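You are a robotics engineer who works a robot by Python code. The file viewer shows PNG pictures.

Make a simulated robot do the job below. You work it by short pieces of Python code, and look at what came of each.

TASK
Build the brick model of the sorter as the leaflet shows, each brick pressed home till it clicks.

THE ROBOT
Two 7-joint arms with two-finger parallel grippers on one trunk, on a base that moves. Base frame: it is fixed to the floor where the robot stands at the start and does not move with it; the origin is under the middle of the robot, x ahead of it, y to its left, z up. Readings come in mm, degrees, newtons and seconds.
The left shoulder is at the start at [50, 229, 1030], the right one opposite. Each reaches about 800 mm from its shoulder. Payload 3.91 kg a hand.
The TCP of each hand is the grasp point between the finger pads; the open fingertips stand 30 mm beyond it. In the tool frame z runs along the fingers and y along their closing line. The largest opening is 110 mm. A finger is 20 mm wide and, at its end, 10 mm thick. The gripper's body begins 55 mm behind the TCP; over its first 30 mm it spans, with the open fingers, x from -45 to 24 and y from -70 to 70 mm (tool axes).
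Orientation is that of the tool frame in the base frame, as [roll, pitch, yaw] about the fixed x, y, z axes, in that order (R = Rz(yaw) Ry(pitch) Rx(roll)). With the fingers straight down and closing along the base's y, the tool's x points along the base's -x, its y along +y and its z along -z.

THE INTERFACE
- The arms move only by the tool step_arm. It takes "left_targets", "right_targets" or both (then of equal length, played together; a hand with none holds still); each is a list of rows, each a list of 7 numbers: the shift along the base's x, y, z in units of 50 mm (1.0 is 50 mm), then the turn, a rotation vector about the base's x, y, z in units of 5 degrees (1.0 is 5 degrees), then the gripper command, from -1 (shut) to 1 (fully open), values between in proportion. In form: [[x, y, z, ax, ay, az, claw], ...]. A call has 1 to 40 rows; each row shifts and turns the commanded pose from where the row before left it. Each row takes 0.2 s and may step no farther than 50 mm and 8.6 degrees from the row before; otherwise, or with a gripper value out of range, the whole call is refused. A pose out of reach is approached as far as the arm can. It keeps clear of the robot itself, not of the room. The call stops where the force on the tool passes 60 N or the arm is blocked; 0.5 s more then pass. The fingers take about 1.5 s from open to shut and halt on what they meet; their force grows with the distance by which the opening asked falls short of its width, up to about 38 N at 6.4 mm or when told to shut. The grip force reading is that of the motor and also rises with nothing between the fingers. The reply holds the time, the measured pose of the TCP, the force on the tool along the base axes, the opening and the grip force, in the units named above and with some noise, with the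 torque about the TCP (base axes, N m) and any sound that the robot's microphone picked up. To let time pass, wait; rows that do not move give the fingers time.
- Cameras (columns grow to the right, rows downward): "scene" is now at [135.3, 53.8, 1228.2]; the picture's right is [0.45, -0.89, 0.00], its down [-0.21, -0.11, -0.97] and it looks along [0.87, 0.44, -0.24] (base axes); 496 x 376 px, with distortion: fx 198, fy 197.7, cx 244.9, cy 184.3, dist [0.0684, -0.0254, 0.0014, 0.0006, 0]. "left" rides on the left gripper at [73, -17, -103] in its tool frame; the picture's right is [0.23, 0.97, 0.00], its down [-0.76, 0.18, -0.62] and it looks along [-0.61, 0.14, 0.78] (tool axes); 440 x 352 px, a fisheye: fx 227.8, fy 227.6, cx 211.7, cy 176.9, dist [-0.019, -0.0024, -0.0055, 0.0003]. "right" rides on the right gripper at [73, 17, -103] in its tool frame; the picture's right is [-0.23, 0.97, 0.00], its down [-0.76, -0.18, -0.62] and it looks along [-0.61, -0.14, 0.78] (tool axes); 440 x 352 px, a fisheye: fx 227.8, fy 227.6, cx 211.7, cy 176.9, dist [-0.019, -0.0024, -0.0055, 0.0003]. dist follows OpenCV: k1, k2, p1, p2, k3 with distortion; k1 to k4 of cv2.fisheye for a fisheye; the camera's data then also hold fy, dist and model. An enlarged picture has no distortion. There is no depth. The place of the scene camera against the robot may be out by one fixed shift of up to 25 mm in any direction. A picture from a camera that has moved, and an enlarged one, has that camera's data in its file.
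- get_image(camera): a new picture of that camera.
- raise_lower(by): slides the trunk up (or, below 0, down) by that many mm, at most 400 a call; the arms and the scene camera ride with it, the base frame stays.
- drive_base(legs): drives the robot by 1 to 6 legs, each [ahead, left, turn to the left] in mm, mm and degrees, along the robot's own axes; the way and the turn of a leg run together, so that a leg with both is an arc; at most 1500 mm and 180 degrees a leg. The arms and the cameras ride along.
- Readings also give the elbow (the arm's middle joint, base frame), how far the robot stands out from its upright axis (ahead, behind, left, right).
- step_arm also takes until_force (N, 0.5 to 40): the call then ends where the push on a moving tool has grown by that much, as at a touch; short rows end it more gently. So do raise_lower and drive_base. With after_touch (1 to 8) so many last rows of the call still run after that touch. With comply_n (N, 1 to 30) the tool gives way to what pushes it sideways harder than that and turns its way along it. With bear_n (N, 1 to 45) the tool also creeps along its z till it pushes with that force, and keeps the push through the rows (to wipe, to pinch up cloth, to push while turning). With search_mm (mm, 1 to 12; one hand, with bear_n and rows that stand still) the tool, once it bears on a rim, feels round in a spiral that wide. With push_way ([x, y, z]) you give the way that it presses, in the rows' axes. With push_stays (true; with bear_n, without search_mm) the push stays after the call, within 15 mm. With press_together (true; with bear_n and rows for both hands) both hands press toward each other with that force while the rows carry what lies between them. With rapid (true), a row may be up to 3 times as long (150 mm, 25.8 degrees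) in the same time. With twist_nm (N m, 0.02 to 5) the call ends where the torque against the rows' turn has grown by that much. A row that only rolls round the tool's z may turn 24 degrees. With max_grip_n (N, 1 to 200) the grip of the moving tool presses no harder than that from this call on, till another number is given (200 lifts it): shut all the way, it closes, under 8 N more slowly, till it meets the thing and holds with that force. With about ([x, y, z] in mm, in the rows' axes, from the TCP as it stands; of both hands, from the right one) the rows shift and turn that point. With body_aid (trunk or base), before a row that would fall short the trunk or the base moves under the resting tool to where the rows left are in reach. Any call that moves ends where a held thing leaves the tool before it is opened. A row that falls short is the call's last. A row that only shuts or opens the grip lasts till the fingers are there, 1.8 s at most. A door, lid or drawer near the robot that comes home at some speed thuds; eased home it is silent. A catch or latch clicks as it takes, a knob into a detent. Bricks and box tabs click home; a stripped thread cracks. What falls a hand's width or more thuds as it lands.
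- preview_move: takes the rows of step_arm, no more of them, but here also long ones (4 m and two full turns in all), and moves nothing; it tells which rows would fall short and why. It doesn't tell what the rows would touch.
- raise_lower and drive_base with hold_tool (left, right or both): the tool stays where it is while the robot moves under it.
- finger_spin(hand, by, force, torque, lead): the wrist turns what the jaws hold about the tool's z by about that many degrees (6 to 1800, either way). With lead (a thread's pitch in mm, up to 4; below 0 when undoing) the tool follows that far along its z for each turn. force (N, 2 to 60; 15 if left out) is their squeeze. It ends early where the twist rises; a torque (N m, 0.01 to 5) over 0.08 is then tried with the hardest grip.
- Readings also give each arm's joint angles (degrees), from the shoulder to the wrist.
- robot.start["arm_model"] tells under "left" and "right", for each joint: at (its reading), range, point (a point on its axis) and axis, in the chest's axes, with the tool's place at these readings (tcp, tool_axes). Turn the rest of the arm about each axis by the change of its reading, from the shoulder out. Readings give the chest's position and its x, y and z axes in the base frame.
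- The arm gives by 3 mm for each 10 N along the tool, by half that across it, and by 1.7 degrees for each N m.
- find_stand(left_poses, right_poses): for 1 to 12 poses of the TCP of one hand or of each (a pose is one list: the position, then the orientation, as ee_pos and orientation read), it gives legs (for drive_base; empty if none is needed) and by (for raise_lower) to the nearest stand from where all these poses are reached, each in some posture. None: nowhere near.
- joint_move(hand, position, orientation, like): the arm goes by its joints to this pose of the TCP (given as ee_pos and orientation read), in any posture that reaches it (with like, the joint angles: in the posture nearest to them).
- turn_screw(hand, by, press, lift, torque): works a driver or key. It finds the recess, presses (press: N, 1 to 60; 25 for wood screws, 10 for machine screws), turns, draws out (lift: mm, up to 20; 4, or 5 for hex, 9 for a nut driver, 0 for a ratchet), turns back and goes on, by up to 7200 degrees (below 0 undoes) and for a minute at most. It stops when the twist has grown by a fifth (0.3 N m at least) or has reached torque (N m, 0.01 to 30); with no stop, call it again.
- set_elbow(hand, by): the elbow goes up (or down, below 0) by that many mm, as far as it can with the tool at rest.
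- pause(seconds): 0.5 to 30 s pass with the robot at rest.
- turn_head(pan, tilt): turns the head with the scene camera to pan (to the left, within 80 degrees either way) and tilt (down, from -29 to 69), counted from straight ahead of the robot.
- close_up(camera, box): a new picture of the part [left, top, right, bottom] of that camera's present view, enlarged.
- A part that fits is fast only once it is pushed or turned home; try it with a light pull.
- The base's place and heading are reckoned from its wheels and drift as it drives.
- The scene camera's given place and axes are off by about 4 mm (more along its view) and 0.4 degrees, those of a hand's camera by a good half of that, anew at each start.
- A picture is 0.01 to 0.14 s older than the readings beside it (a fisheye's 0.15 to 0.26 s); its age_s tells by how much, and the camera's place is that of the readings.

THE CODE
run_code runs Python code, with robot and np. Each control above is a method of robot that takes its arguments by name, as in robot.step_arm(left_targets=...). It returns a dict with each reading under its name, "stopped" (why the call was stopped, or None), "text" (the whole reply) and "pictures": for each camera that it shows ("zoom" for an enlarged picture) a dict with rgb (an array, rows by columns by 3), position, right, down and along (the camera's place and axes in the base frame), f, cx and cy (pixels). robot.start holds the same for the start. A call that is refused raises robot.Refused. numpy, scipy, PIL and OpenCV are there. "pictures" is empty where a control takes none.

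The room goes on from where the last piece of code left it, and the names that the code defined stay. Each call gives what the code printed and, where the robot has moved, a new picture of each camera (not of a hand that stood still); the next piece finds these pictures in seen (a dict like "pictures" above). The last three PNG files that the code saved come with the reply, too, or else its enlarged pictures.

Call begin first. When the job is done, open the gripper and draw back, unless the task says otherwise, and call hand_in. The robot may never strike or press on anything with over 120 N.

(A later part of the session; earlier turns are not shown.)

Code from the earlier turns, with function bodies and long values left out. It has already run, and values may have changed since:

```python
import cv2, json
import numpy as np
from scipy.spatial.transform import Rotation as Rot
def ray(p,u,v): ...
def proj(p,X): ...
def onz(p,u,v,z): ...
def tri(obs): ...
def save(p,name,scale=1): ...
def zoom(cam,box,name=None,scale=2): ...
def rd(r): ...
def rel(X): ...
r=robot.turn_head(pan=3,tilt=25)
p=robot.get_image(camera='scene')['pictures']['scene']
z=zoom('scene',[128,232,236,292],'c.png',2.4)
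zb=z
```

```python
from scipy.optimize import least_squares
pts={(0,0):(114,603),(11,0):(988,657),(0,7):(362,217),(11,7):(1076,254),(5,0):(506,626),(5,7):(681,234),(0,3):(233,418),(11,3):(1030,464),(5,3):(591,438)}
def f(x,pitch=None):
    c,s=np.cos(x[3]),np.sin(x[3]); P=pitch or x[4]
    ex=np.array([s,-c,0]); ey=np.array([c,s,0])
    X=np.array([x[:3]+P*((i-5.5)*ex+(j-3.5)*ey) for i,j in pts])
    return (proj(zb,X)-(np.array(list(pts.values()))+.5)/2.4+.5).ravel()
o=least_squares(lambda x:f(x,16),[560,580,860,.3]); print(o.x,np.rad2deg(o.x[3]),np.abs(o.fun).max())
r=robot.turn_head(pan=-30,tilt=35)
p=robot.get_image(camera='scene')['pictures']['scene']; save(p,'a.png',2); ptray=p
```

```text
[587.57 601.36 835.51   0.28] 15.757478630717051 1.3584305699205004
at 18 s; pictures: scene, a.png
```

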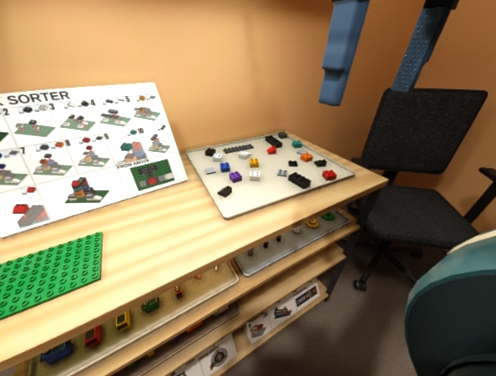

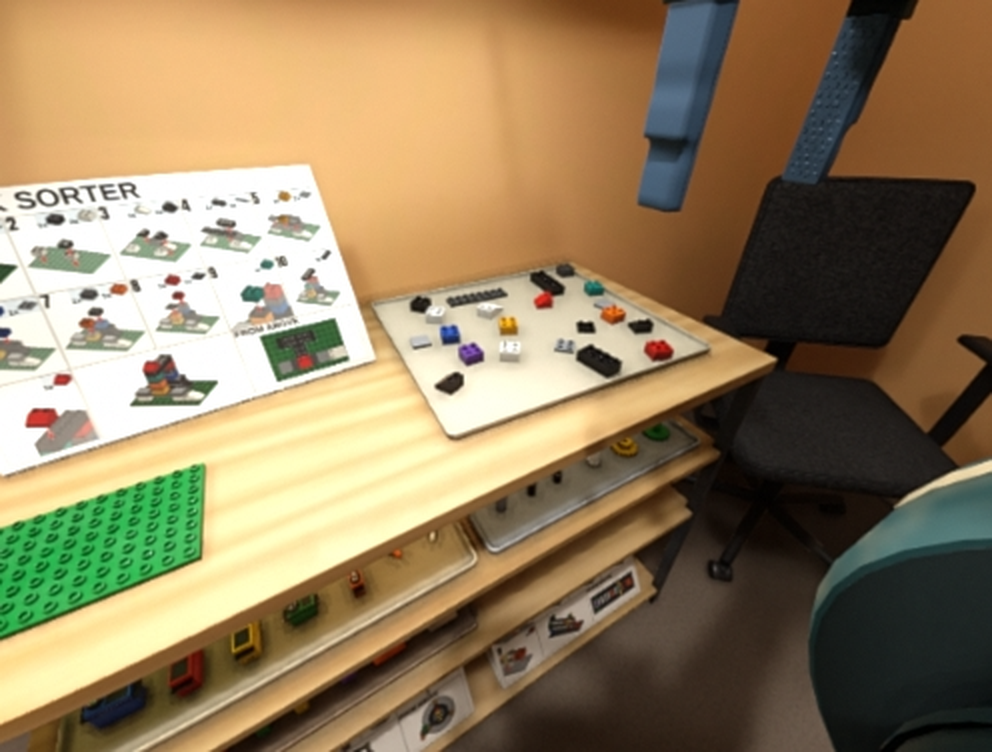

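```python
zt=zoom('scene',[190,122,350,215],'a.png',2.6)
```

```text
at 18 s; pictures: a.png
```

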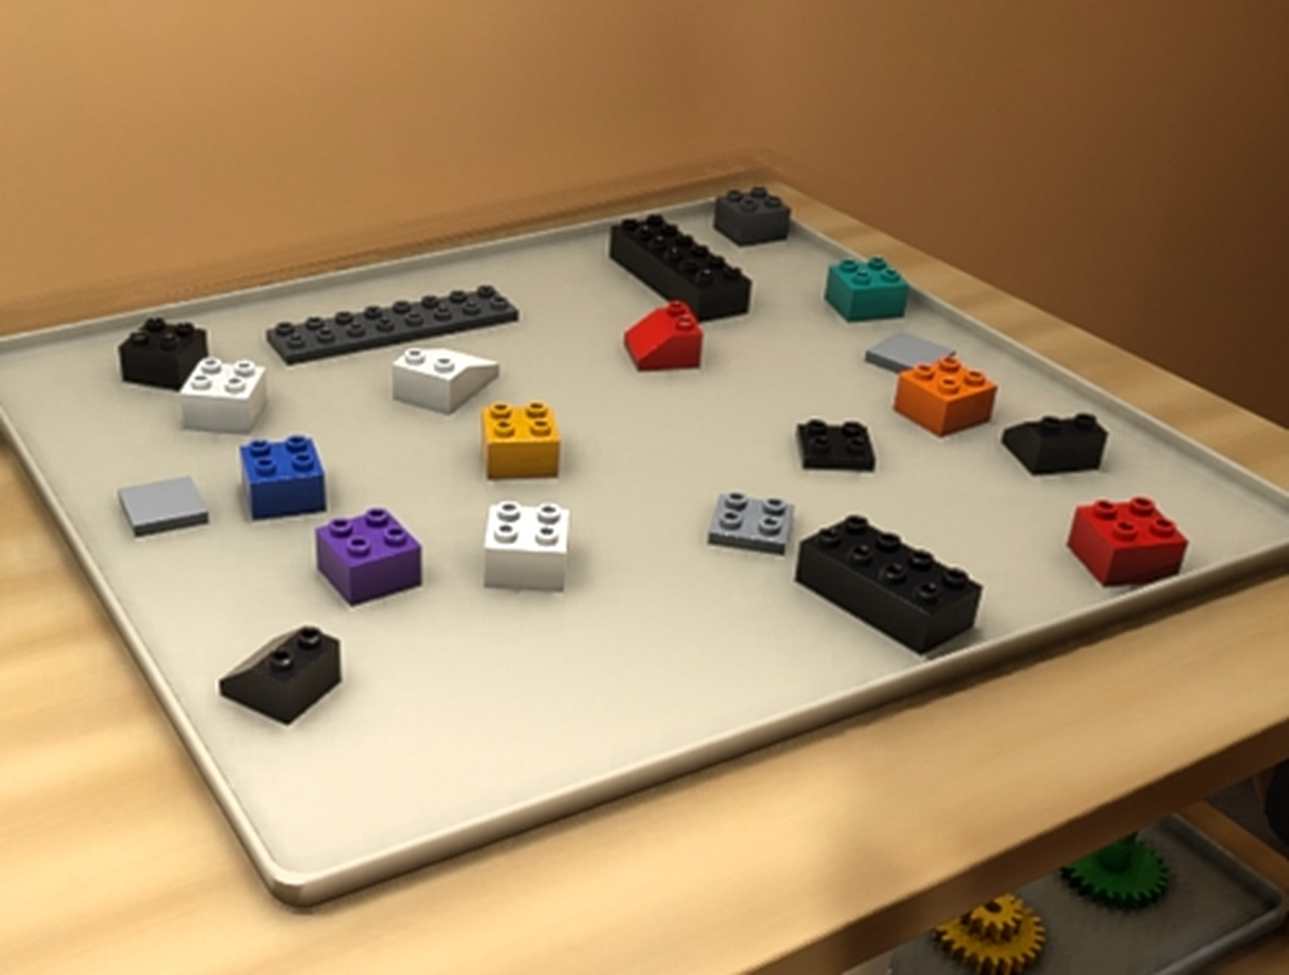

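```python
c0=np.array([152.0,297.7,0]); h=np.deg2rad(16.6); F=np.array([np.cos(h),np.sin(h),0]); Lf=np.array([-np.sin(h),np.cos(h),0])
ZT=828
B=dict(black22=(164,338,19),whiteA=(224,380,19),plate28=(392,320,6),wslope=(440,368,15),tileA=(162,497,6),blue=(282,460,19),purple=(368,538,19),whiteB=(527,527,19),yellow=(521,423,19),bslopeA=(283,662,15),rslope=(668,325,15),black26=(680,256,19),dgray=(752,205,19),teal=(866,277,19),tileB=(910,347,6),orange=(946,380,19),bplate=(835,440,6),gplate=(752,516,6),black24=(890,567,19),bslopeB=(1058,432,15),red=(1128,526,19))
BP={}
for n,(u,v,hh) in B.items():
    X=onz(zt,u/2.6,v/2.6,ZT+hh); BP[n]=X; print(n,X,rel(X))
for n,(u,v) in dict(trayFL=(290,895),trayBL=(0,340),trayBR=(745,195),edge=(1289,715),edge2=(640,975),wall=(300,290)).items(): print(n,rel(onz(zt,u/2.6,v/2.6,ZT)))
print('plate',rel(np.array([587.57,601.36,835.5])))
for u,v in [(0,237),(187,181)]: print(rel(onz(ptray,u,v,ZT)))
```

```text
black22 [1023.93  249.08  847.  ] [ 821.7  -295.69  847.  ]
whiteA [972.1  225.92 847.  ] [ 765.42 -303.08  847.  ]
plate28 [1047.16  131.35  834.  ] [ 810.33 -415.16  834.  ]
wslope [969.5  123.72 843.  ] [ 733.73 -400.28  843.  ]
tileA [894.16 262.48 834.  ] [ 701.16 -245.78  834.  ]
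blue [891.22 210.69 847.  ] [ 683.55 -294.57  847.  ]
purple [821.6  186.78 847.  ] [ 610.01 -297.6   847.  ]
whiteB [815.35 123.57 847.  ] [ 585.95 -356.39  847.  ]
yellow [900.25 102.84 847.  ] [ 661.39 -400.5   847.  ]
bslopeA [753.12 230.83 843.  ] [ 556.96 -235.81  843.  ]
rslope [990.67   1.84 843.  ] [ 719.19 -523.12  843.  ]
black26 [1064.16  -30.71  847.  ] [ 780.32 -575.32  847.  ]
dgray [1126.39  -97.1   847.  ] [ 820.99 -656.72  847.  ]
teal [1015.25 -116.04  847.  ] [ 709.07 -643.12  847.  ]
tileB [ 957.06 -114.6   834.  ] [ 653.71 -625.12  834.  ]
orange [ 896.21 -100.29  847.  ] [ 599.49 -594.01  847.  ]
bplate [875.97 -37.67 834.  ] [ 597.98 -528.22  834.  ]
gplate [822.66  23.69 834.  ] [ 564.43 -454.19  834.  ]
black24 [755.72  -4.22 847.  ] [ 492.3  -461.81  847.  ]
bslopeB [ 845.37 -128.97  843.  ] [ 542.58 -606.98  843.  ]
red [ 761.8  -109.94  847.  ] [ 467.93 -564.87  847.  ]
trayFL [ 464.2  -194.04  828.  ]
trayBL [ 900.14 -235.14  828.  ]
trayBR [ 875.58 -697.32  828.  ]
edge [ 369.56 -541.32  828.  ]
edge2 [ 383.37 -269.28  828.  ]
wall [ 881.04 -396.01  828.  ]
plate [504.17 166.57 835.5 ]
[664.92 262.46 828.  ]
[ 680.87 -158.22  828.  ]
at 18 s; pictures: none, as the robot has not moved
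```

```python
ST={}
def upd(r):
    for k,v in r.items():
        if k not in('pictures',): ST[k]=v
    return r
upd(robot.pause(seconds=0.5))
GR={'left':1.0,'right':1.0}
def pose(hand):
    return np.array(ST[hand+'_ee_pos'],float), Rot.from_euler('xyz',ST[hand+'_orientation'],degrees=True)
def mkrows(hand,p=None,R=None,g=None,step=40,astep=7.5,p0=None,R0=None,n=None):
    a,b=pose(hand)
    p0=a if p0 is None else p0; R0=b if R0 is None else R0
    dp=np.zeros(3) if p is None else np.array(p,float)-p0
    rv=np.zeros(3) if R is None else np.rad2deg((R*R0.inv()).as_rotvec())
    if n is None: n=int(max(1,np.ceil(np.linalg.norm(dp)/step),np.ceil(np.linalg.norm(rv)/astep)))
    g=GR[hand] if g is None else g
    return [[*map(float,dp/n/50),*map(float,rv/n/5),float(g)]]*n
def run(hand,rows,**kw):
    r=upd(robot.step_arm(**{hand+'_targets':rows},**kw))
    if r['stopped']: print('STOPPED:',r['stopped'])
    return r
def Rdown(yaw):  # tool z down; yaw=0: tool x = -base x
    return Rot.from_euler('z',yaw,degrees=True)*Rot.from_matrix(np.diag([-1.,1,-1]))
def img(cam): return robot.get_image(camera=cam)['pictures'][cam]
p,R=pose('left')
Rt=Rot.from_rotvec(np.deg2rad(40)*Lf)*R
rows=mkrows('left',p+F*30,Rt); print(robot.preview_move(left_targets=rows)['text'])
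Rt2=Rdown(16.6+100)
rows2=mkrows('left',p+F*30,Rt2); print(robot.preview_move(left_targets=rows2)['text'])
Rt2=Rdown(16.6-130)
rows3=mkrows('left',p+F*30,Rt2); print(robot.preview_move(left_targets=rows3)['text'])
```

```text
left hand would fall short: row 5, 6 (row 5: joint 2, 6 at its end (1 is at the shoulder); short by 4.0 mm and 5.0 degrees; another posture of the arm reaches the last pose; with body_aid the robot looks for a place from which the rows are in reach)
every row is in reach
every row is in reach
at 18 s; pictures: scene
```

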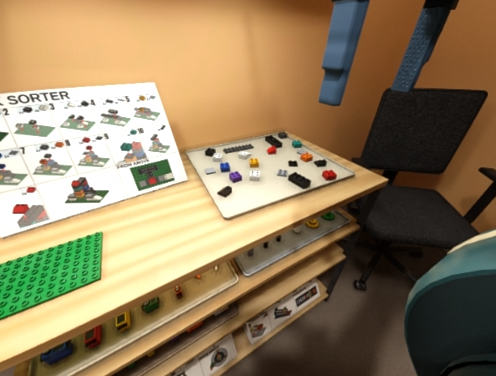

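```python
r=run('left',rows3); print(r['text'])
pl=img('left'); save(pl,'a.png',2.5)
```

```text
t: 23.0
left_ee_pos: [349.5, 698.6, 1125.6]
left_orientation: [179.9, -0.1, 66.7]
left_contact_force: [-0.4, 0.7, 0.6]
left_moment: [0.01, -0.01, 0.02]
left_gripper_width: 110.1
left_grip_force: 0.0
left_joint angles: [-3.6, 121.4, 41.2, 106.8, 133.4, -109.9, -92.4]
left_elbow: [83.9, 785.4, 1201.2]
right_ee_pos: [494.2, 103.7, 1144.5]
right_orientation: [-179.9, -0.1, -163.2]
right_contact_force: [0.5, -0.1, 0.2]
right_moment: [-0.02, 0.0, 0.01]
right_gripper_width: 110.2
right_grip_force: 0.1
right_joint angles: [164.3, 59.9, -115.0, 110.7, -41.4, 115.4, -126.0]
right_elbow: [395.0, -142.6, 1191.8]
left joints allow a turn about the tool's z of: [80.0, -280.0]
trunk travel left (down, up): [-251.0, 252.0]
robot x, y, heading: [152.4, 298.0, 16.6]
stands out: [365.0, 295.0, 560.0, 558.0]
chest position: [154.4, 296.1, 1029.8]
chest axes: [[0.9572, 0.2894, 0.0], [-0.2894, 0.9572, 0.0], [0.0, 0.0, 1.0]]
head pan, tilt: [-29.9, 34.9]
at 23 s; pictures: scene, left, a.png
```

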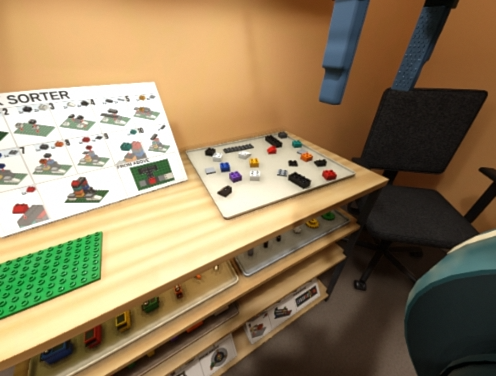

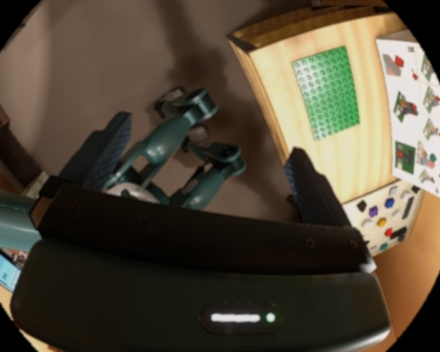

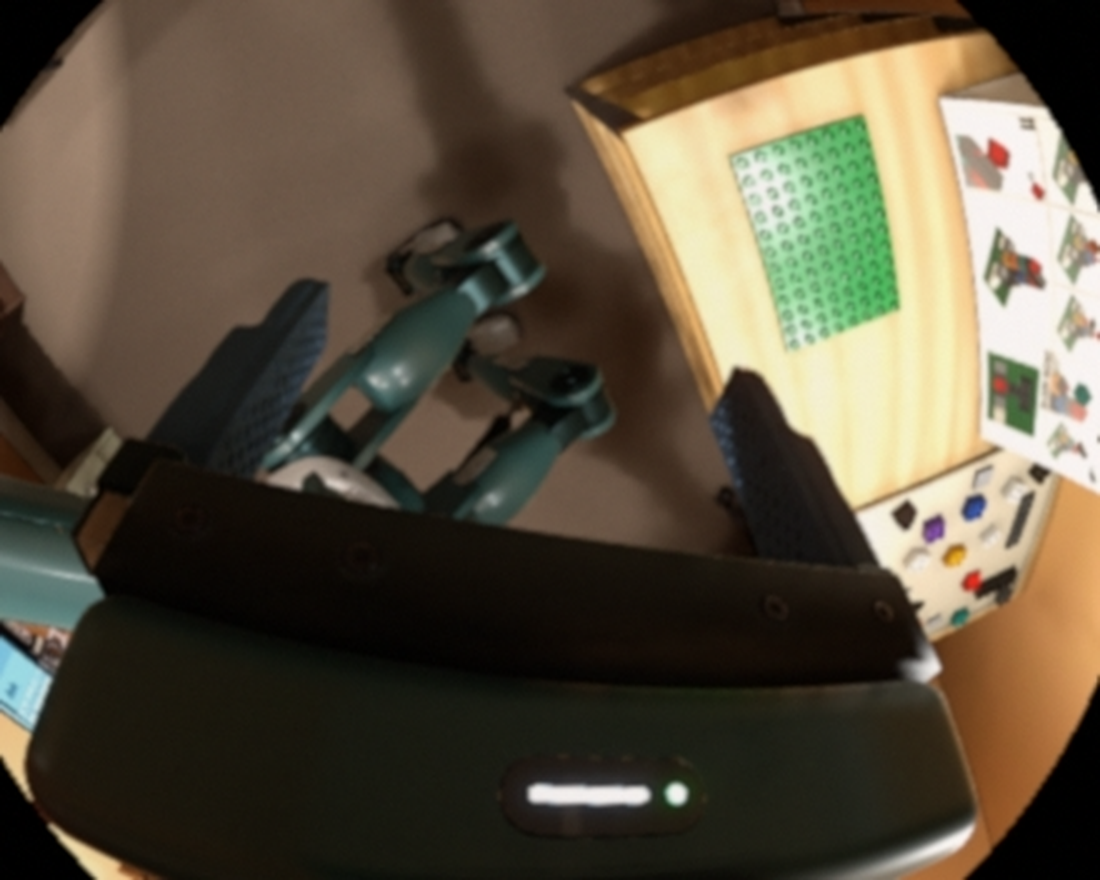

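```python
import time
AM=robot.start['arm_model']
def fk(hand,q,full=False):
    m=AM[hand]; R=np.eye(3); t=np.zeros(3); pts=[]; axs=[]
    for i in range(7):
        a=np.array(m['axis'][i]); a=a/np.linalg.norm(a); p=np.array(m['point'][i])
        pts.append(R@p+t); axs.append(R@a)
        Ri=cv2.Rodrigues(a*np.deg2rad(q[i]-m['at'][i]))[0]
        t=R@(p-Ri@p)+t; R=R@Ri
    P=R@np.array(m['tcp'])+t; T=R@np.array(m['tool_axes']).T
    return (P,T,pts,axs) if full else (P,T)
def chest():
    return np.array(ST['chest position']),np.array(ST['chest axes']).T
for hnd in('left','right'):
    P,T=fk(hnd,ST[hnd+'_joint angles']); c,A=chest(); print(c+A@P,ST[hnd+'_ee_pos'],Rot.from_matrix(A@T).as_euler('xyz',degrees=True))
def ik(hand,P,T,q0,margin=4,w=0.02):
    rg=np.array(AM[hand]['range']); lo=rg[:,0]+margin; hi=rg[:,1]-margin
    q0=np.clip(q0,lo+.01,hi-.01)
    def f(q):
        p,t=fk(hand,q); return np.r_[p-P,200*cv2.Rodrigues(t@T.T)[0].ravel(),w*(q-q0)]
    o=least_squares(f,q0,bounds=(lo,hi),max_nfev=60)
    return o.x,np.linalg.norm(o.fun[:6])
q0=np.array(robot.start['right_joint angles'])
for x,y,z in [(450,-229,-170),(550,-229,-170),(620,-229,-170),(645,-229,-170),(660,-229,-170),(400,100,-170),(450,200,-170),(400,-600,-170),(300,-229,-170),(300,0,-170),(620,-229,-270)]:
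    q,e=ik('right',np.array([x,y,z]),Rdown(0).as_matrix(),q0); print((x,y,z),q,round(e,1),fk('right',q,True)[2][3])
```

```text
[ 350.61  698.64 1126.7 ] [349.5, 698.6, 1125.6] [179.93  -0.04  66.69]
[ 495.15  104.61 1144.4 ] [494.2, 103.7, 1144.5] [-179.96    0.   -163.19]
(450, -229, -170) [  98.1    51.51  -96.69  105.67  -85.24   88.33 -126.2 ] 0.0 [ 256.74 -459.28   27.06]
(550, -229, -170) [  96.63   37.9   -97.05   77.65  -84.26   88.24 -140.66] 0.0 [ 305.37 -403.77   27.19]
(620, -229, -170) [  95.11   24.26  -97.53   49.74  -82.94   88.89 -154.9 ] 0.0 [ 339.83 -338.33   23.29]
(645, -229, -170) [  94.17   16.5   -97.88   33.86  -82.22   89.6  -162.94] 0.0 [ 352.25 -298.08   19.28]
(660, -229, -170) [  91.98   11.25  -90.52   22.98  -89.32   91.12 -168.  ] 3.4 [ 357.76 -269.88   10.45]
(400, 100, -170) [ 98.76  -2.37 -96.1   83.81 -80.56  84.6  -94.73] 0.0 [ 355.63 -196.34   44.94]
(450, 200, -170) [  92.84  -19.    -90.03   54.6   -87.53   86.67 -106.38] 20.9 [ 336.25 -109.18   14.17]
(400, -600, -170) [ 140.39   83.35 -143.     86.88  -92.15   86.24 -168.  ] 52.1 [  92.8  -535.52   26.68]
(300, -229, -170) [ 100.36   67.29  -96.28  139.1   -84.9    89.14 -108.44] 0.0 [ 186.16 -507.29   22.67]
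(300, 0, -170) [ 99.17  15.99 -93.99 120.03 -83.06  84.37 -76.61] 0.0 [ 349.84 -295.26   46.98]
(620, -229, -270) [  85.87   22.76  -99.89   46.92  -84.9    79.01 -155.99] 0.0 [ 342.46 -330.79  -24.61]
at 23 s; pictures: none, as the robot has not moved
```

```python
r=upd(robot.raise_lower(by=50))
r=upd(robot.drive_base(legs=[[0,-173,0],[0,0,45]])); print(r['text'])
r=upd(robot.turn_head(pan=-20,tilt=38))
pl=img('left'); save(pl,'a.png',2.5); pr=img('right'); save(pr,'b.png',2.5)
```

```text
t: 28.5
left_ee_pos: [58.5, 558.2, 1176.6]
left_orientation: [179.9, -0.1, 111.3]
left_contact_force: [0.4, 0.4, -0.5]
left_moment: [-0.02, 0.0, -0.01]
left_gripper_width: 110.1
left_grip_force: 0.0
left_joint angles: [-3.1, 121.6, 40.5, 106.9, 133.5, -109.6, -92.6]
left_elbow: [-187.9, 432.1, 1252.6]
right_ee_pos: [580.6, 235.3, 1194.9]
right_orientation: [180.0, 0.0, -118.6]
right_contact_force: [-0.3, -0.7, -0.1]
right_moment: [0.0, -0.01, 0.01]
right_gripper_width: 110.2
right_grip_force: 0.0
right_joint angles: [164.4, 59.9, -115.1, 110.7, -41.4, 115.3, -126.1]
right_elbow: [678.7, -7.5, 1241.6]
trunk travel left (down, up): [-300.0, 203.0]
robot x, y, heading: [198.7, 131.6, 61.6]
stands out: [365.0, 295.0, 560.0, 558.0]
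chest position: [202.9, 131.8, 1079.7]
chest axes: [[0.4793, 0.8776, 0.0], [-0.8776, 0.4793, 0.0001], [0.0001, -0.0001, 1.0]]
head pan, tilt: [-29.9, 34.9]
at 30 s; pictures: scene, right, left, a.png, b.png
```

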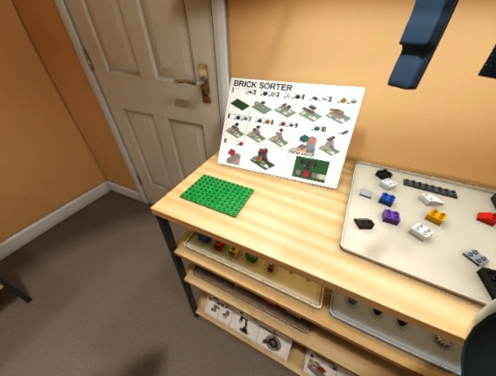

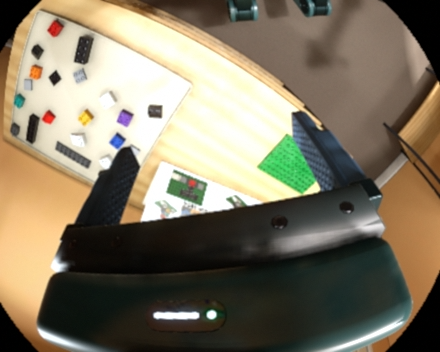

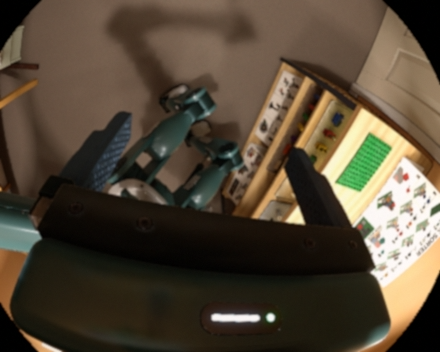

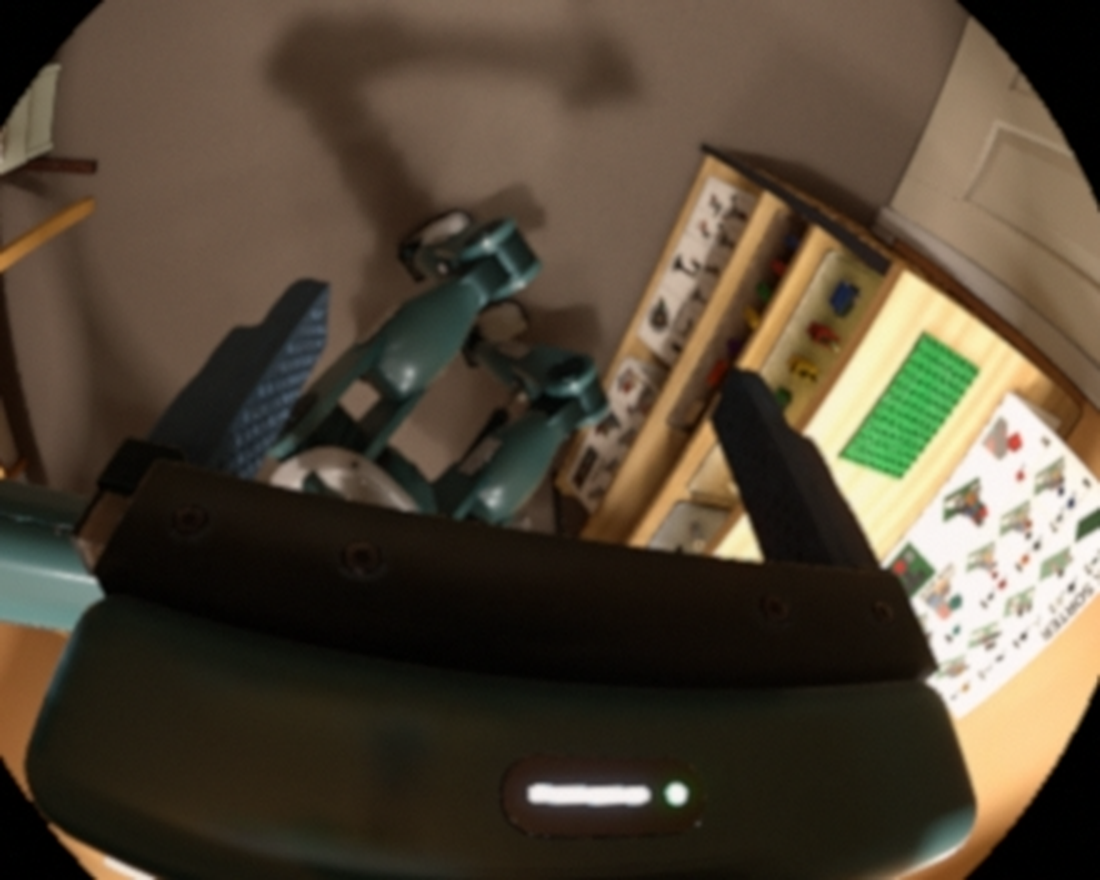

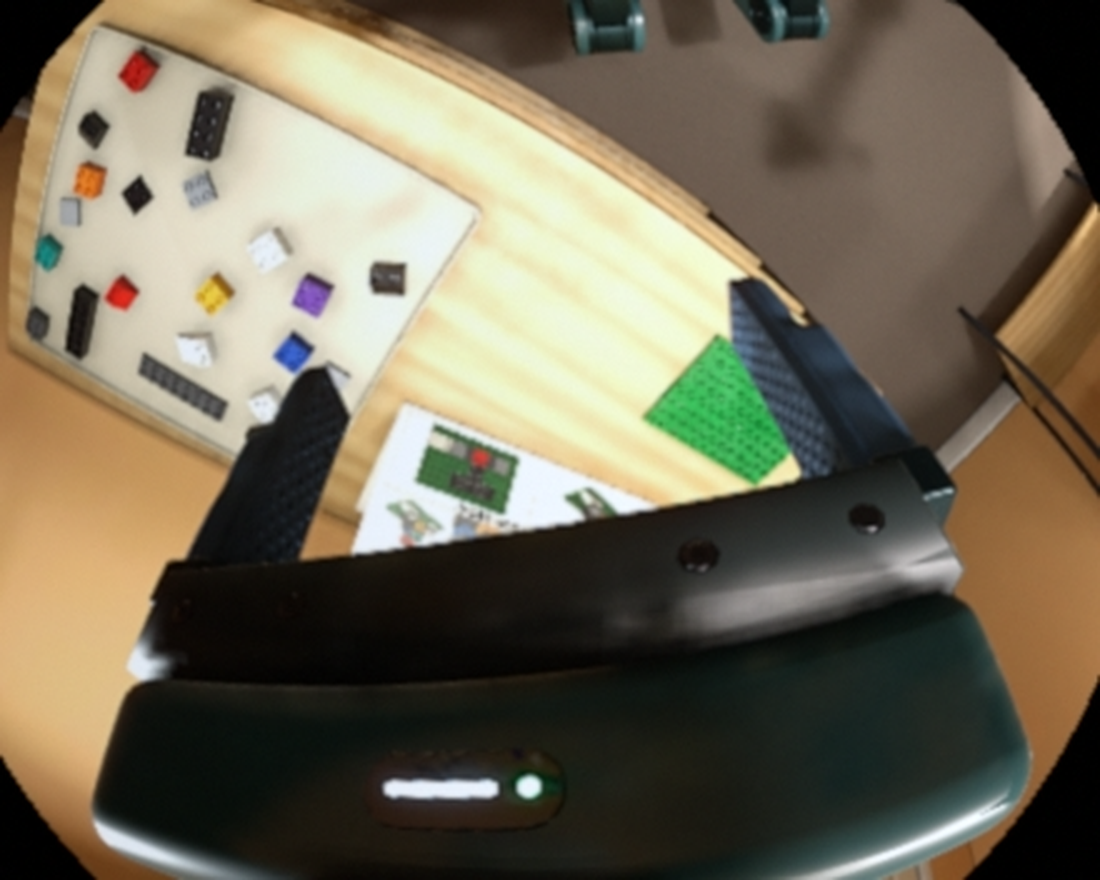

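```python
for u,v in [(380,45),(520,112),(650,192),(720,243)]: print('edge',rel(onz(pr,u/2.5,v/2.5,828)))
for u,v in [(400,20),(520,90),(650,172)]: print('low',rel(onz(pr,u/2.5,v/2.5,100)),rel(onz(pr,u/2.5,v/2.5,400)))
X,e=tri([(pr,578/2.5,52/2.5),(pl,608/2.5,415/2.5)]); print('knee',rel(X),e)
for z in (380,420,460): print(rel(onz(pr,575/2.5,52/2.5,z)))
print(rel(np.array([198.7,131.6,0])))
for u,v in [(885,275),(800,430),(725,545)]: print('edgeL',rel(onz(pl,u/2.5,v/2.5,810)))
print(rel(onz(pl,703/2.5,148/2.5,0)))
```

```text
edge [ 370.42 -330.42  828.  ]
edge [ 368.51 -203.3   828.  ]
edge [367.97 -77.02 828.  ]
edge [368.31   2.61 828.  ]
low [ 369.17 -493.07  100.  ] [ 359.06 -424.41  400.  ]
low [ 389.33 -203.62  100.  ] [ 374.17 -207.49  400.  ]
low [391.86 116.95 100.  ] [376.06  32.75 400.  ]
knee [ 277.56 -172.04  459.02] [1.7, 1.7]
[ 276.84 -170.36  380.  ]
[ 279.1  -172.48  420.  ]
[ 281.37 -174.6   460.  ]
[  -2.7  -172.52    0.  ]
edgeL [348.5  301.75 810.  ]
edgeL [360.94 100.65 810.  ]
edgeL [373.34 -94.92 810.  ]
[385.94 299.64   0.  ]
at 30 s; pictures: none, as the robot has not moved
```

```python
r=upd(robot.drive_base(legs=[[39,-39,0]])); print(r['text'])
c,A=chest()
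def reach(P,R,hand='right',q0=None):
    c,A=chest(); q0=np.array(robot.start[hand+'_joint angles']) if q0 is None else q0
    return ik(hand,A.T@(np.array(P)-c),A.T@R.as_matrix(),q0)
qn=np.array([100,40,-97,80,-85,88,-60.])
for n,X in list(BP.items())+[('plate',np.array([587.57,601.36,835.5])),('plateL',np.array([587.57,601.36,835.5])+64*Lf-32*F)]:
    out=[]
    for yw in (16.6,):
        q,e=reach(np.r_[X[:2],865],Rdown(yw),q0=qn); print(n,q.round(),round(e,1))
```

```text
t: 30.9
left_ee_pos: [111.3, 573.8, 1176.8]
left_orientation: [180.0, -0.1, 111.3]
left_contact_force: [-0.2, 0.6, 0.9]
left_moment: [0.01, -0.04, -0.01]
left_gripper_width: 110.1
left_grip_force: 0.2
left_joint angles: [-3.2, 121.6, 40.5, 106.9, 133.5, -109.6, -92.6]
left_elbow: [-139.5, 446.6, 1255.2]
right_ee_pos: [631.1, 251.1, 1194.4]
right_orientation: [180.0, 0.0, -118.6]
right_contact_force: [0.9, 0.0, -0.4]
right_moment: [0.01, 0.01, 0.0]
right_gripper_width: 110.2
right_grip_force: 0.2
right_joint angles: [164.4, 59.9, -115.1, 110.7, -41.4, 115.3, -126.1]
right_elbow: [731.7, 6.6, 1242.3]
trunk travel left (down, up): [-300.0, 203.0]
robot x, y, heading: [253.0, 151.2, 61.4]
stands out: [365.0, 295.0, 559.0, 558.0]
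chest position: [254.4, 148.7, 1080.9]
chest axes: [[0.4794, 0.8776, -0.0001], [-0.8776, 0.4794, 0.0004], [0.0004, -0.0001, 1.0]]
head pan, tilt: [-20.1, 37.9]
black22 [  92.   69. -100.   50.  -84.   84. -154.] 0.0
whiteA [  95.   81. -101.   73.  -87.   84. -143.] 0.0
plate28 [  94.   81. -101.   50.  -85.   85. -167.] 0.0
wslope [  96.   96. -100.   80.  -90.   86. -151.] 0.0
tileA [  96.   83. -101.   92.  -89.   85. -126.] 0.0
blue [  96.   92. -101.   98.  -91.   86. -129.] 0.0
purple [  95.  101.  -99.  116.  -93.   87. -120.] 0.0
whiteB [  93.  113.  -97.  120.  -93.   87. -128.] 0.0
yellow [  94.  108.  -98.  100.  -92.   87. -143.] 0.0
bslopeA [  95.   94. -101.  126.  -93.   86. -103.] 0.0
rslope [  93.  106.  -97.   72.  -90.   86. -168.] 2.7
black26 [  79.   99.  -88.   58.  -90.   79. -168.] 43.1
dgray [  63.   97.  -79.   48.  -90.   69. -168.] 90.6
teal [  79.  113.  -92.   70.  -90.   76. -168.] 52.2
tileB [  82.  121.  -93.   81.  -90.   80. -168.] 34.4
orange [  86.  130.  -94.   94.  -90.   82. -168.] 14.3
bplate [  91.  128.  -95.  102.  -92.   86. -161.] 0.0
gplate [  91.  129.  -95.  118.  -93.   86. -146.] 0.0
black24 [  89.  142.  -95.  131.  -93.   85. -147.] 0.0
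bslopeB [  83.  140.  -95.  103.  -90.   80. -168.] 18.6
red [  43.  143.  -96.  118.  -70.   48. -168.] 27.4
plate [ 91.  16. -98.  67. -86.  84. -84.] 0.0
plateL [ 90.   0. -97.  48. -85.  85. -88.] 0.0
at 31 s; pictures: scene, right, left
```

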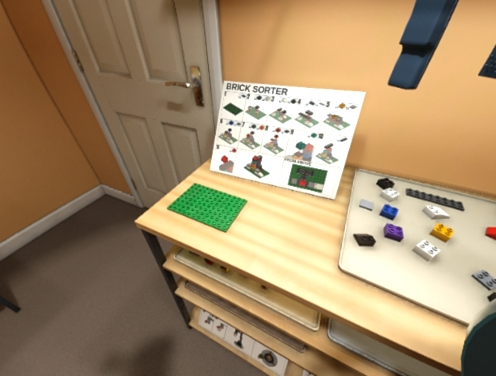

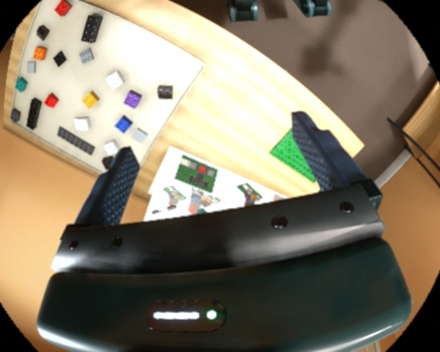

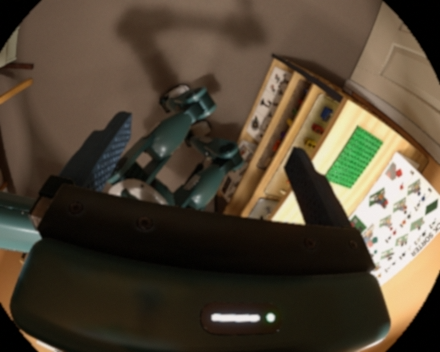

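```python
PC=np.array([587.57,601.36,835.5])
def goto(p=None,R=None,hand='right',check=True,tail=0,**kw):
    mk={k:kw.pop(k) for k in ('g','step','astep','n') if k in kw}
    rows=mkrows(hand,p,R,**mk)
    rows=rows+[[0,0,0,0,0,0,rows[-1][6]]]*tail
    if check:
        t=robot.preview_move(**{hand+'_targets':rows})['text']
        if 'every row is in reach' not in t: print('NOT MOVED:',t); return None
    return run(hand,rows,**kw)
r=goto([600,500,1050],Rdown(40)); print(r['text'])
r=goto(PC+[0,0,110],Rdown(16)); print(r['text'])
z=zoom('right',[110,40,310,200],'a.png',2.5); print({k:v for k,v in z.items() if k!='rgb'},z['rgb'].shape)
```

```text
t: 33.7
left_ee_pos: [111.3, 573.9, 1176.7]
left_orientation: [180.0, -0.1, 111.3]
left_contact_force: [-0.3, 0.2, 0.3]
left_moment: [0.02, -0.03, 0.03]
left_gripper_width: 110.1
left_grip_force: 0.1
left_joint angles: [-3.2, 121.7, 40.5, 106.8, 133.5, -109.7, -92.7]
left_elbow: [-139.5, 446.6, 1255.2]
right_ee_pos: [598.4, 499.8, 1049.8]
right_orientation: [179.9, -0.2, -140.1]
right_contact_force: [0.7, -0.6, 0.2]
right_moment: [0.03, -0.01, -0.04]
right_gripper_width: 110.2
right_grip_force: 0.1
right_joint angles: [131.5, 27.0, -120.2, 89.2, -53.2, 83.8, -108.4]
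right_elbow: [694.3, 212.7, 1260.9]
right joints allow a turn about the tool's z of: [290.0, -70.0]
trunk travel left (down, up): [-300.0, 203.0]
robot x, y, heading: [253.3, 151.3, 61.4]
stands out: [521.0, 295.0, 559.0, 427.0]
chest position: [255.7, 148.8, 1079.2]
chest axes: [[0.4794, 0.8776, 0.0], [-0.8776, 0.4794, 0.0], [0.0, 0.0, 1.0]]
head pan, tilt: [-20.1, 37.9]
t: 35.0
left_ee_pos: [111.3, 573.8, 1176.7]
left_orientation: [179.9, -0.1, 111.3]
left_contact_force: [-0.3, 0.2, -1.0]
left_moment: [0.02, 0.02, -0.01]
left_gripper_width: 110.1
left_grip_force: 0.1
left_joint angles: [-3.2, 121.6, 40.5, 106.9, 133.5, -109.6, -92.6]
left_elbow: [-139.5, 446.6, 1255.2]
right_ee_pos: [588.5, 601.4, 944.8]
right_orientation: [-179.7, 0.3, -163.9]
right_contact_force: [-0.2, 0.2, 0.3]
right_moment: [0.0, -0.01, 0.0]
right_gripper_width: 110.2
right_grip_force: 0.0
right_joint angles: [114.9, 9.7, -125.2, 65.8, -54.3, 75.6, -91.2]
right_elbow: [644.2, 315.3, 1199.5]
right joints allow a turn about the tool's z of: [270.0, -80.0]
trunk travel left (down, up): [-300.0, 203.0]
robot x, y, heading: [253.3, 151.3, 61.3]
stands out: [616.0, 295.0, 560.0, 339.0]
chest position: [254.8, 148.3, 1080.7]
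chest axes: [[0.4795, 0.8776, 0.0002], [-0.8776, 0.4795, 0.0], [-0.0001, -0.0002, 1.0]]
head pan, tilt: [-20.1, 37.9]
{'position': array([ 512.6,  598.2, 1045.8]), 'right': array([-0.05,  1.  , -0.01]), 'down': array([0.78, 0.04, 0.63]), 'along': array([ 0.63,  0.03, -0.78]), 'f': 397.2, 'cx': 224.3, 'cy': 349.2, 'age_s': 0.234} (440, 440, 3)
at 35 s; pictures: scene, right, a.png
```

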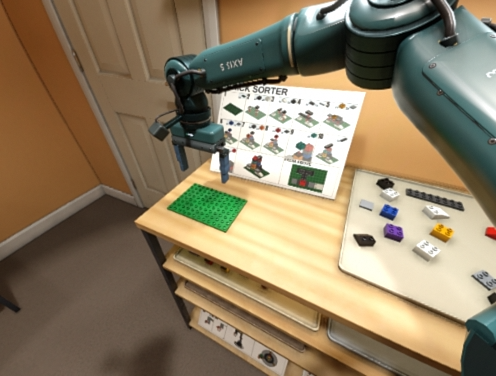

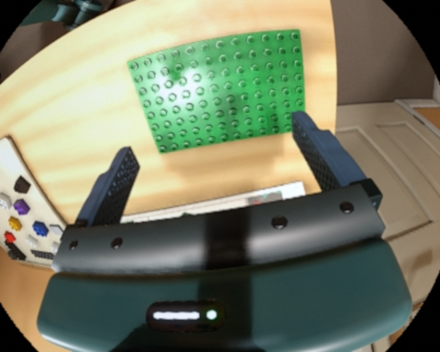

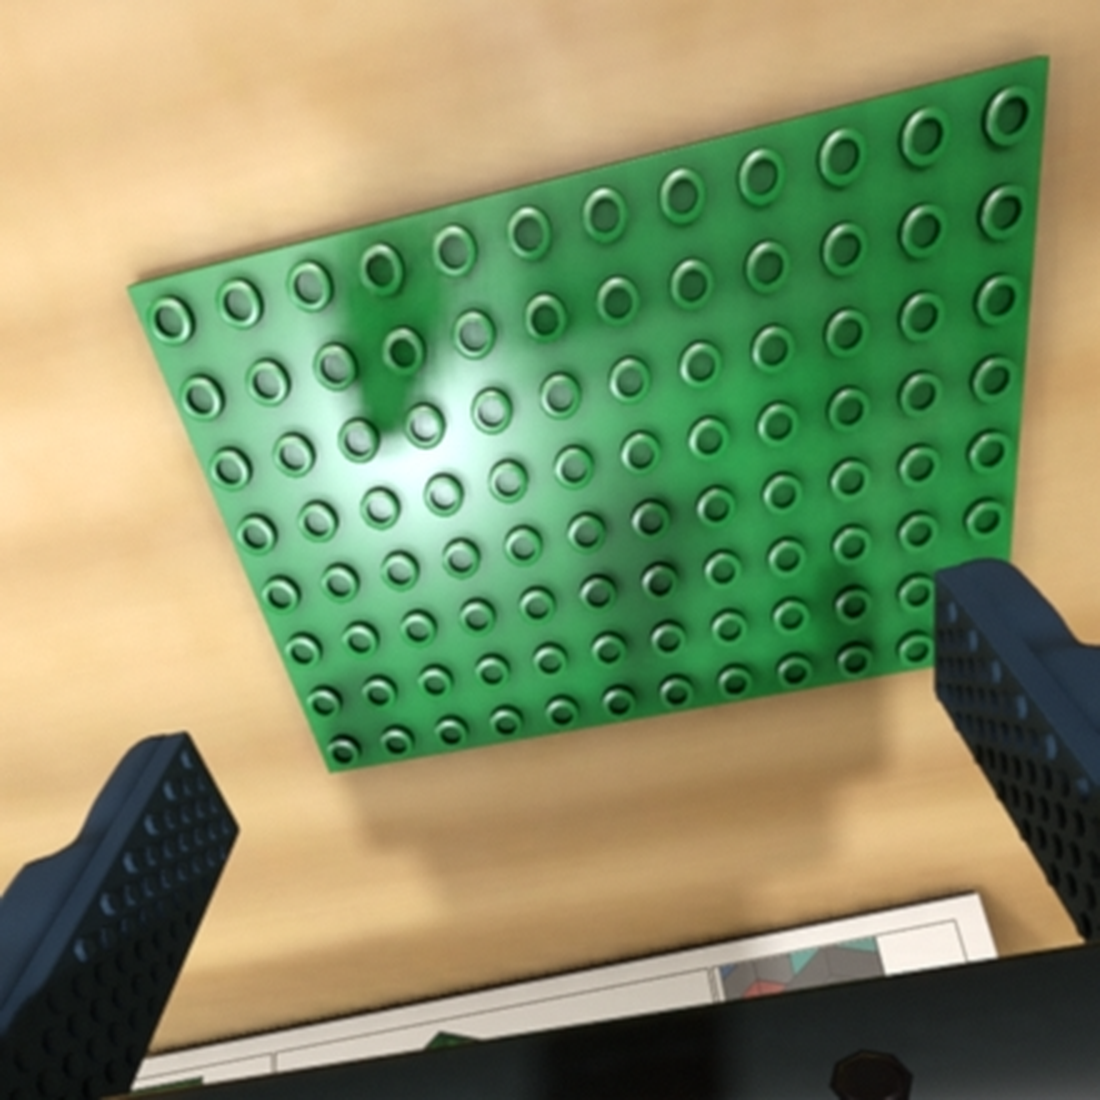

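```python
z0=z
def zoomat(cam,X,half,name=None,scale=2,ref=None):
    ref=ref or camnow(cam)
    u,v=proj(ref,X)[0]
    W,H=(496,376) if cam=='scene' else (440,352)
    u=min(max(u,half),W-half); v=min(max(v,half),H-half)
    return zoom(cam,[u-half,v-half,u+half,v+half],name,scale)
CAMT={}
for hnd in('left','right'):
    p=robot.start['pictures'][hnd]; R=Rot.from_euler('xyz',robot.start[hnd+'_orientation'],degrees=True).as_matrix(); t=np.array(robot.start[hnd+'_ee_pos'])
    CAMT[hnd]=(R.T@(p['position']-t),R.T@np.stack([p['right'],p['down'],p['along']],1)); print(CAMT[hnd])
def camnow(cam):
    if cam=='scene': return img('scene')
    t,R=pose(cam); R=R.as_matrix(); a,b=CAMT[cam]; Rc=R@b
    p=dict(robot.start['pictures'][cam]); p.update(position=t+R@a,right=Rc[:,0],down=Rc[:,1],along=Rc[:,2]); p.pop('rgb'); return p
z1=zoom('right',[240,25,310,95],'a.png',2.5); z2=zoom('right',[145,95,215,165],'b.png',2.5)
for q in(z1,z2): print({k:(np.round(v,4).tolist()) for k,v in q.items() if k!='rgb'})
r=robot.close_up(camera='right',box=[145,95,215,165]); print(r.keys()); print(r['text'])
```

```text
(array([  72.07,  -17.41, -102.97]), array([[ 0.23, -0.76, -0.61],
       [ 0.97,  0.18,  0.14],
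       [-0.  , -0.62,  0.78]]))
(array([  74.32,   17.08, -101.1 ]), array([[-0.23, -0.76, -0.61],
       [ 0.97, -0.18, -0.14],
       [ 0.  , -0.62,  0.78]]))
{'position': [512.6, 598.2, 1045.8], 'right': [-0.0514, 0.9987, -0.0051], 'down': [0.776, 0.0432, 0.6293], 'along': [0.6287, 0.0285, -0.7771], 'f': 885.1, 'cx': -88.9, 'cy': 775.6, 'age_s': 0.234}
{'position': [512.6, 598.2, 1045.8], 'right': [-0.0514, 0.9987, -0.0051], 'down': [0.776, 0.0432, 0.6293], 'along': [0.6287, 0.0285, -0.7771], 'f': 1304.0, 'cx': 417.0, 'cy': 508.2, 'age_s': 0.234}
dict_keys(['stopped', 'text', '5.72 times; it has an f, cx and cy of its own', 'pictures'])
5.72 times; it has an f, cx and cy of its own
at 35 s; pictures: a.png, b.png
```

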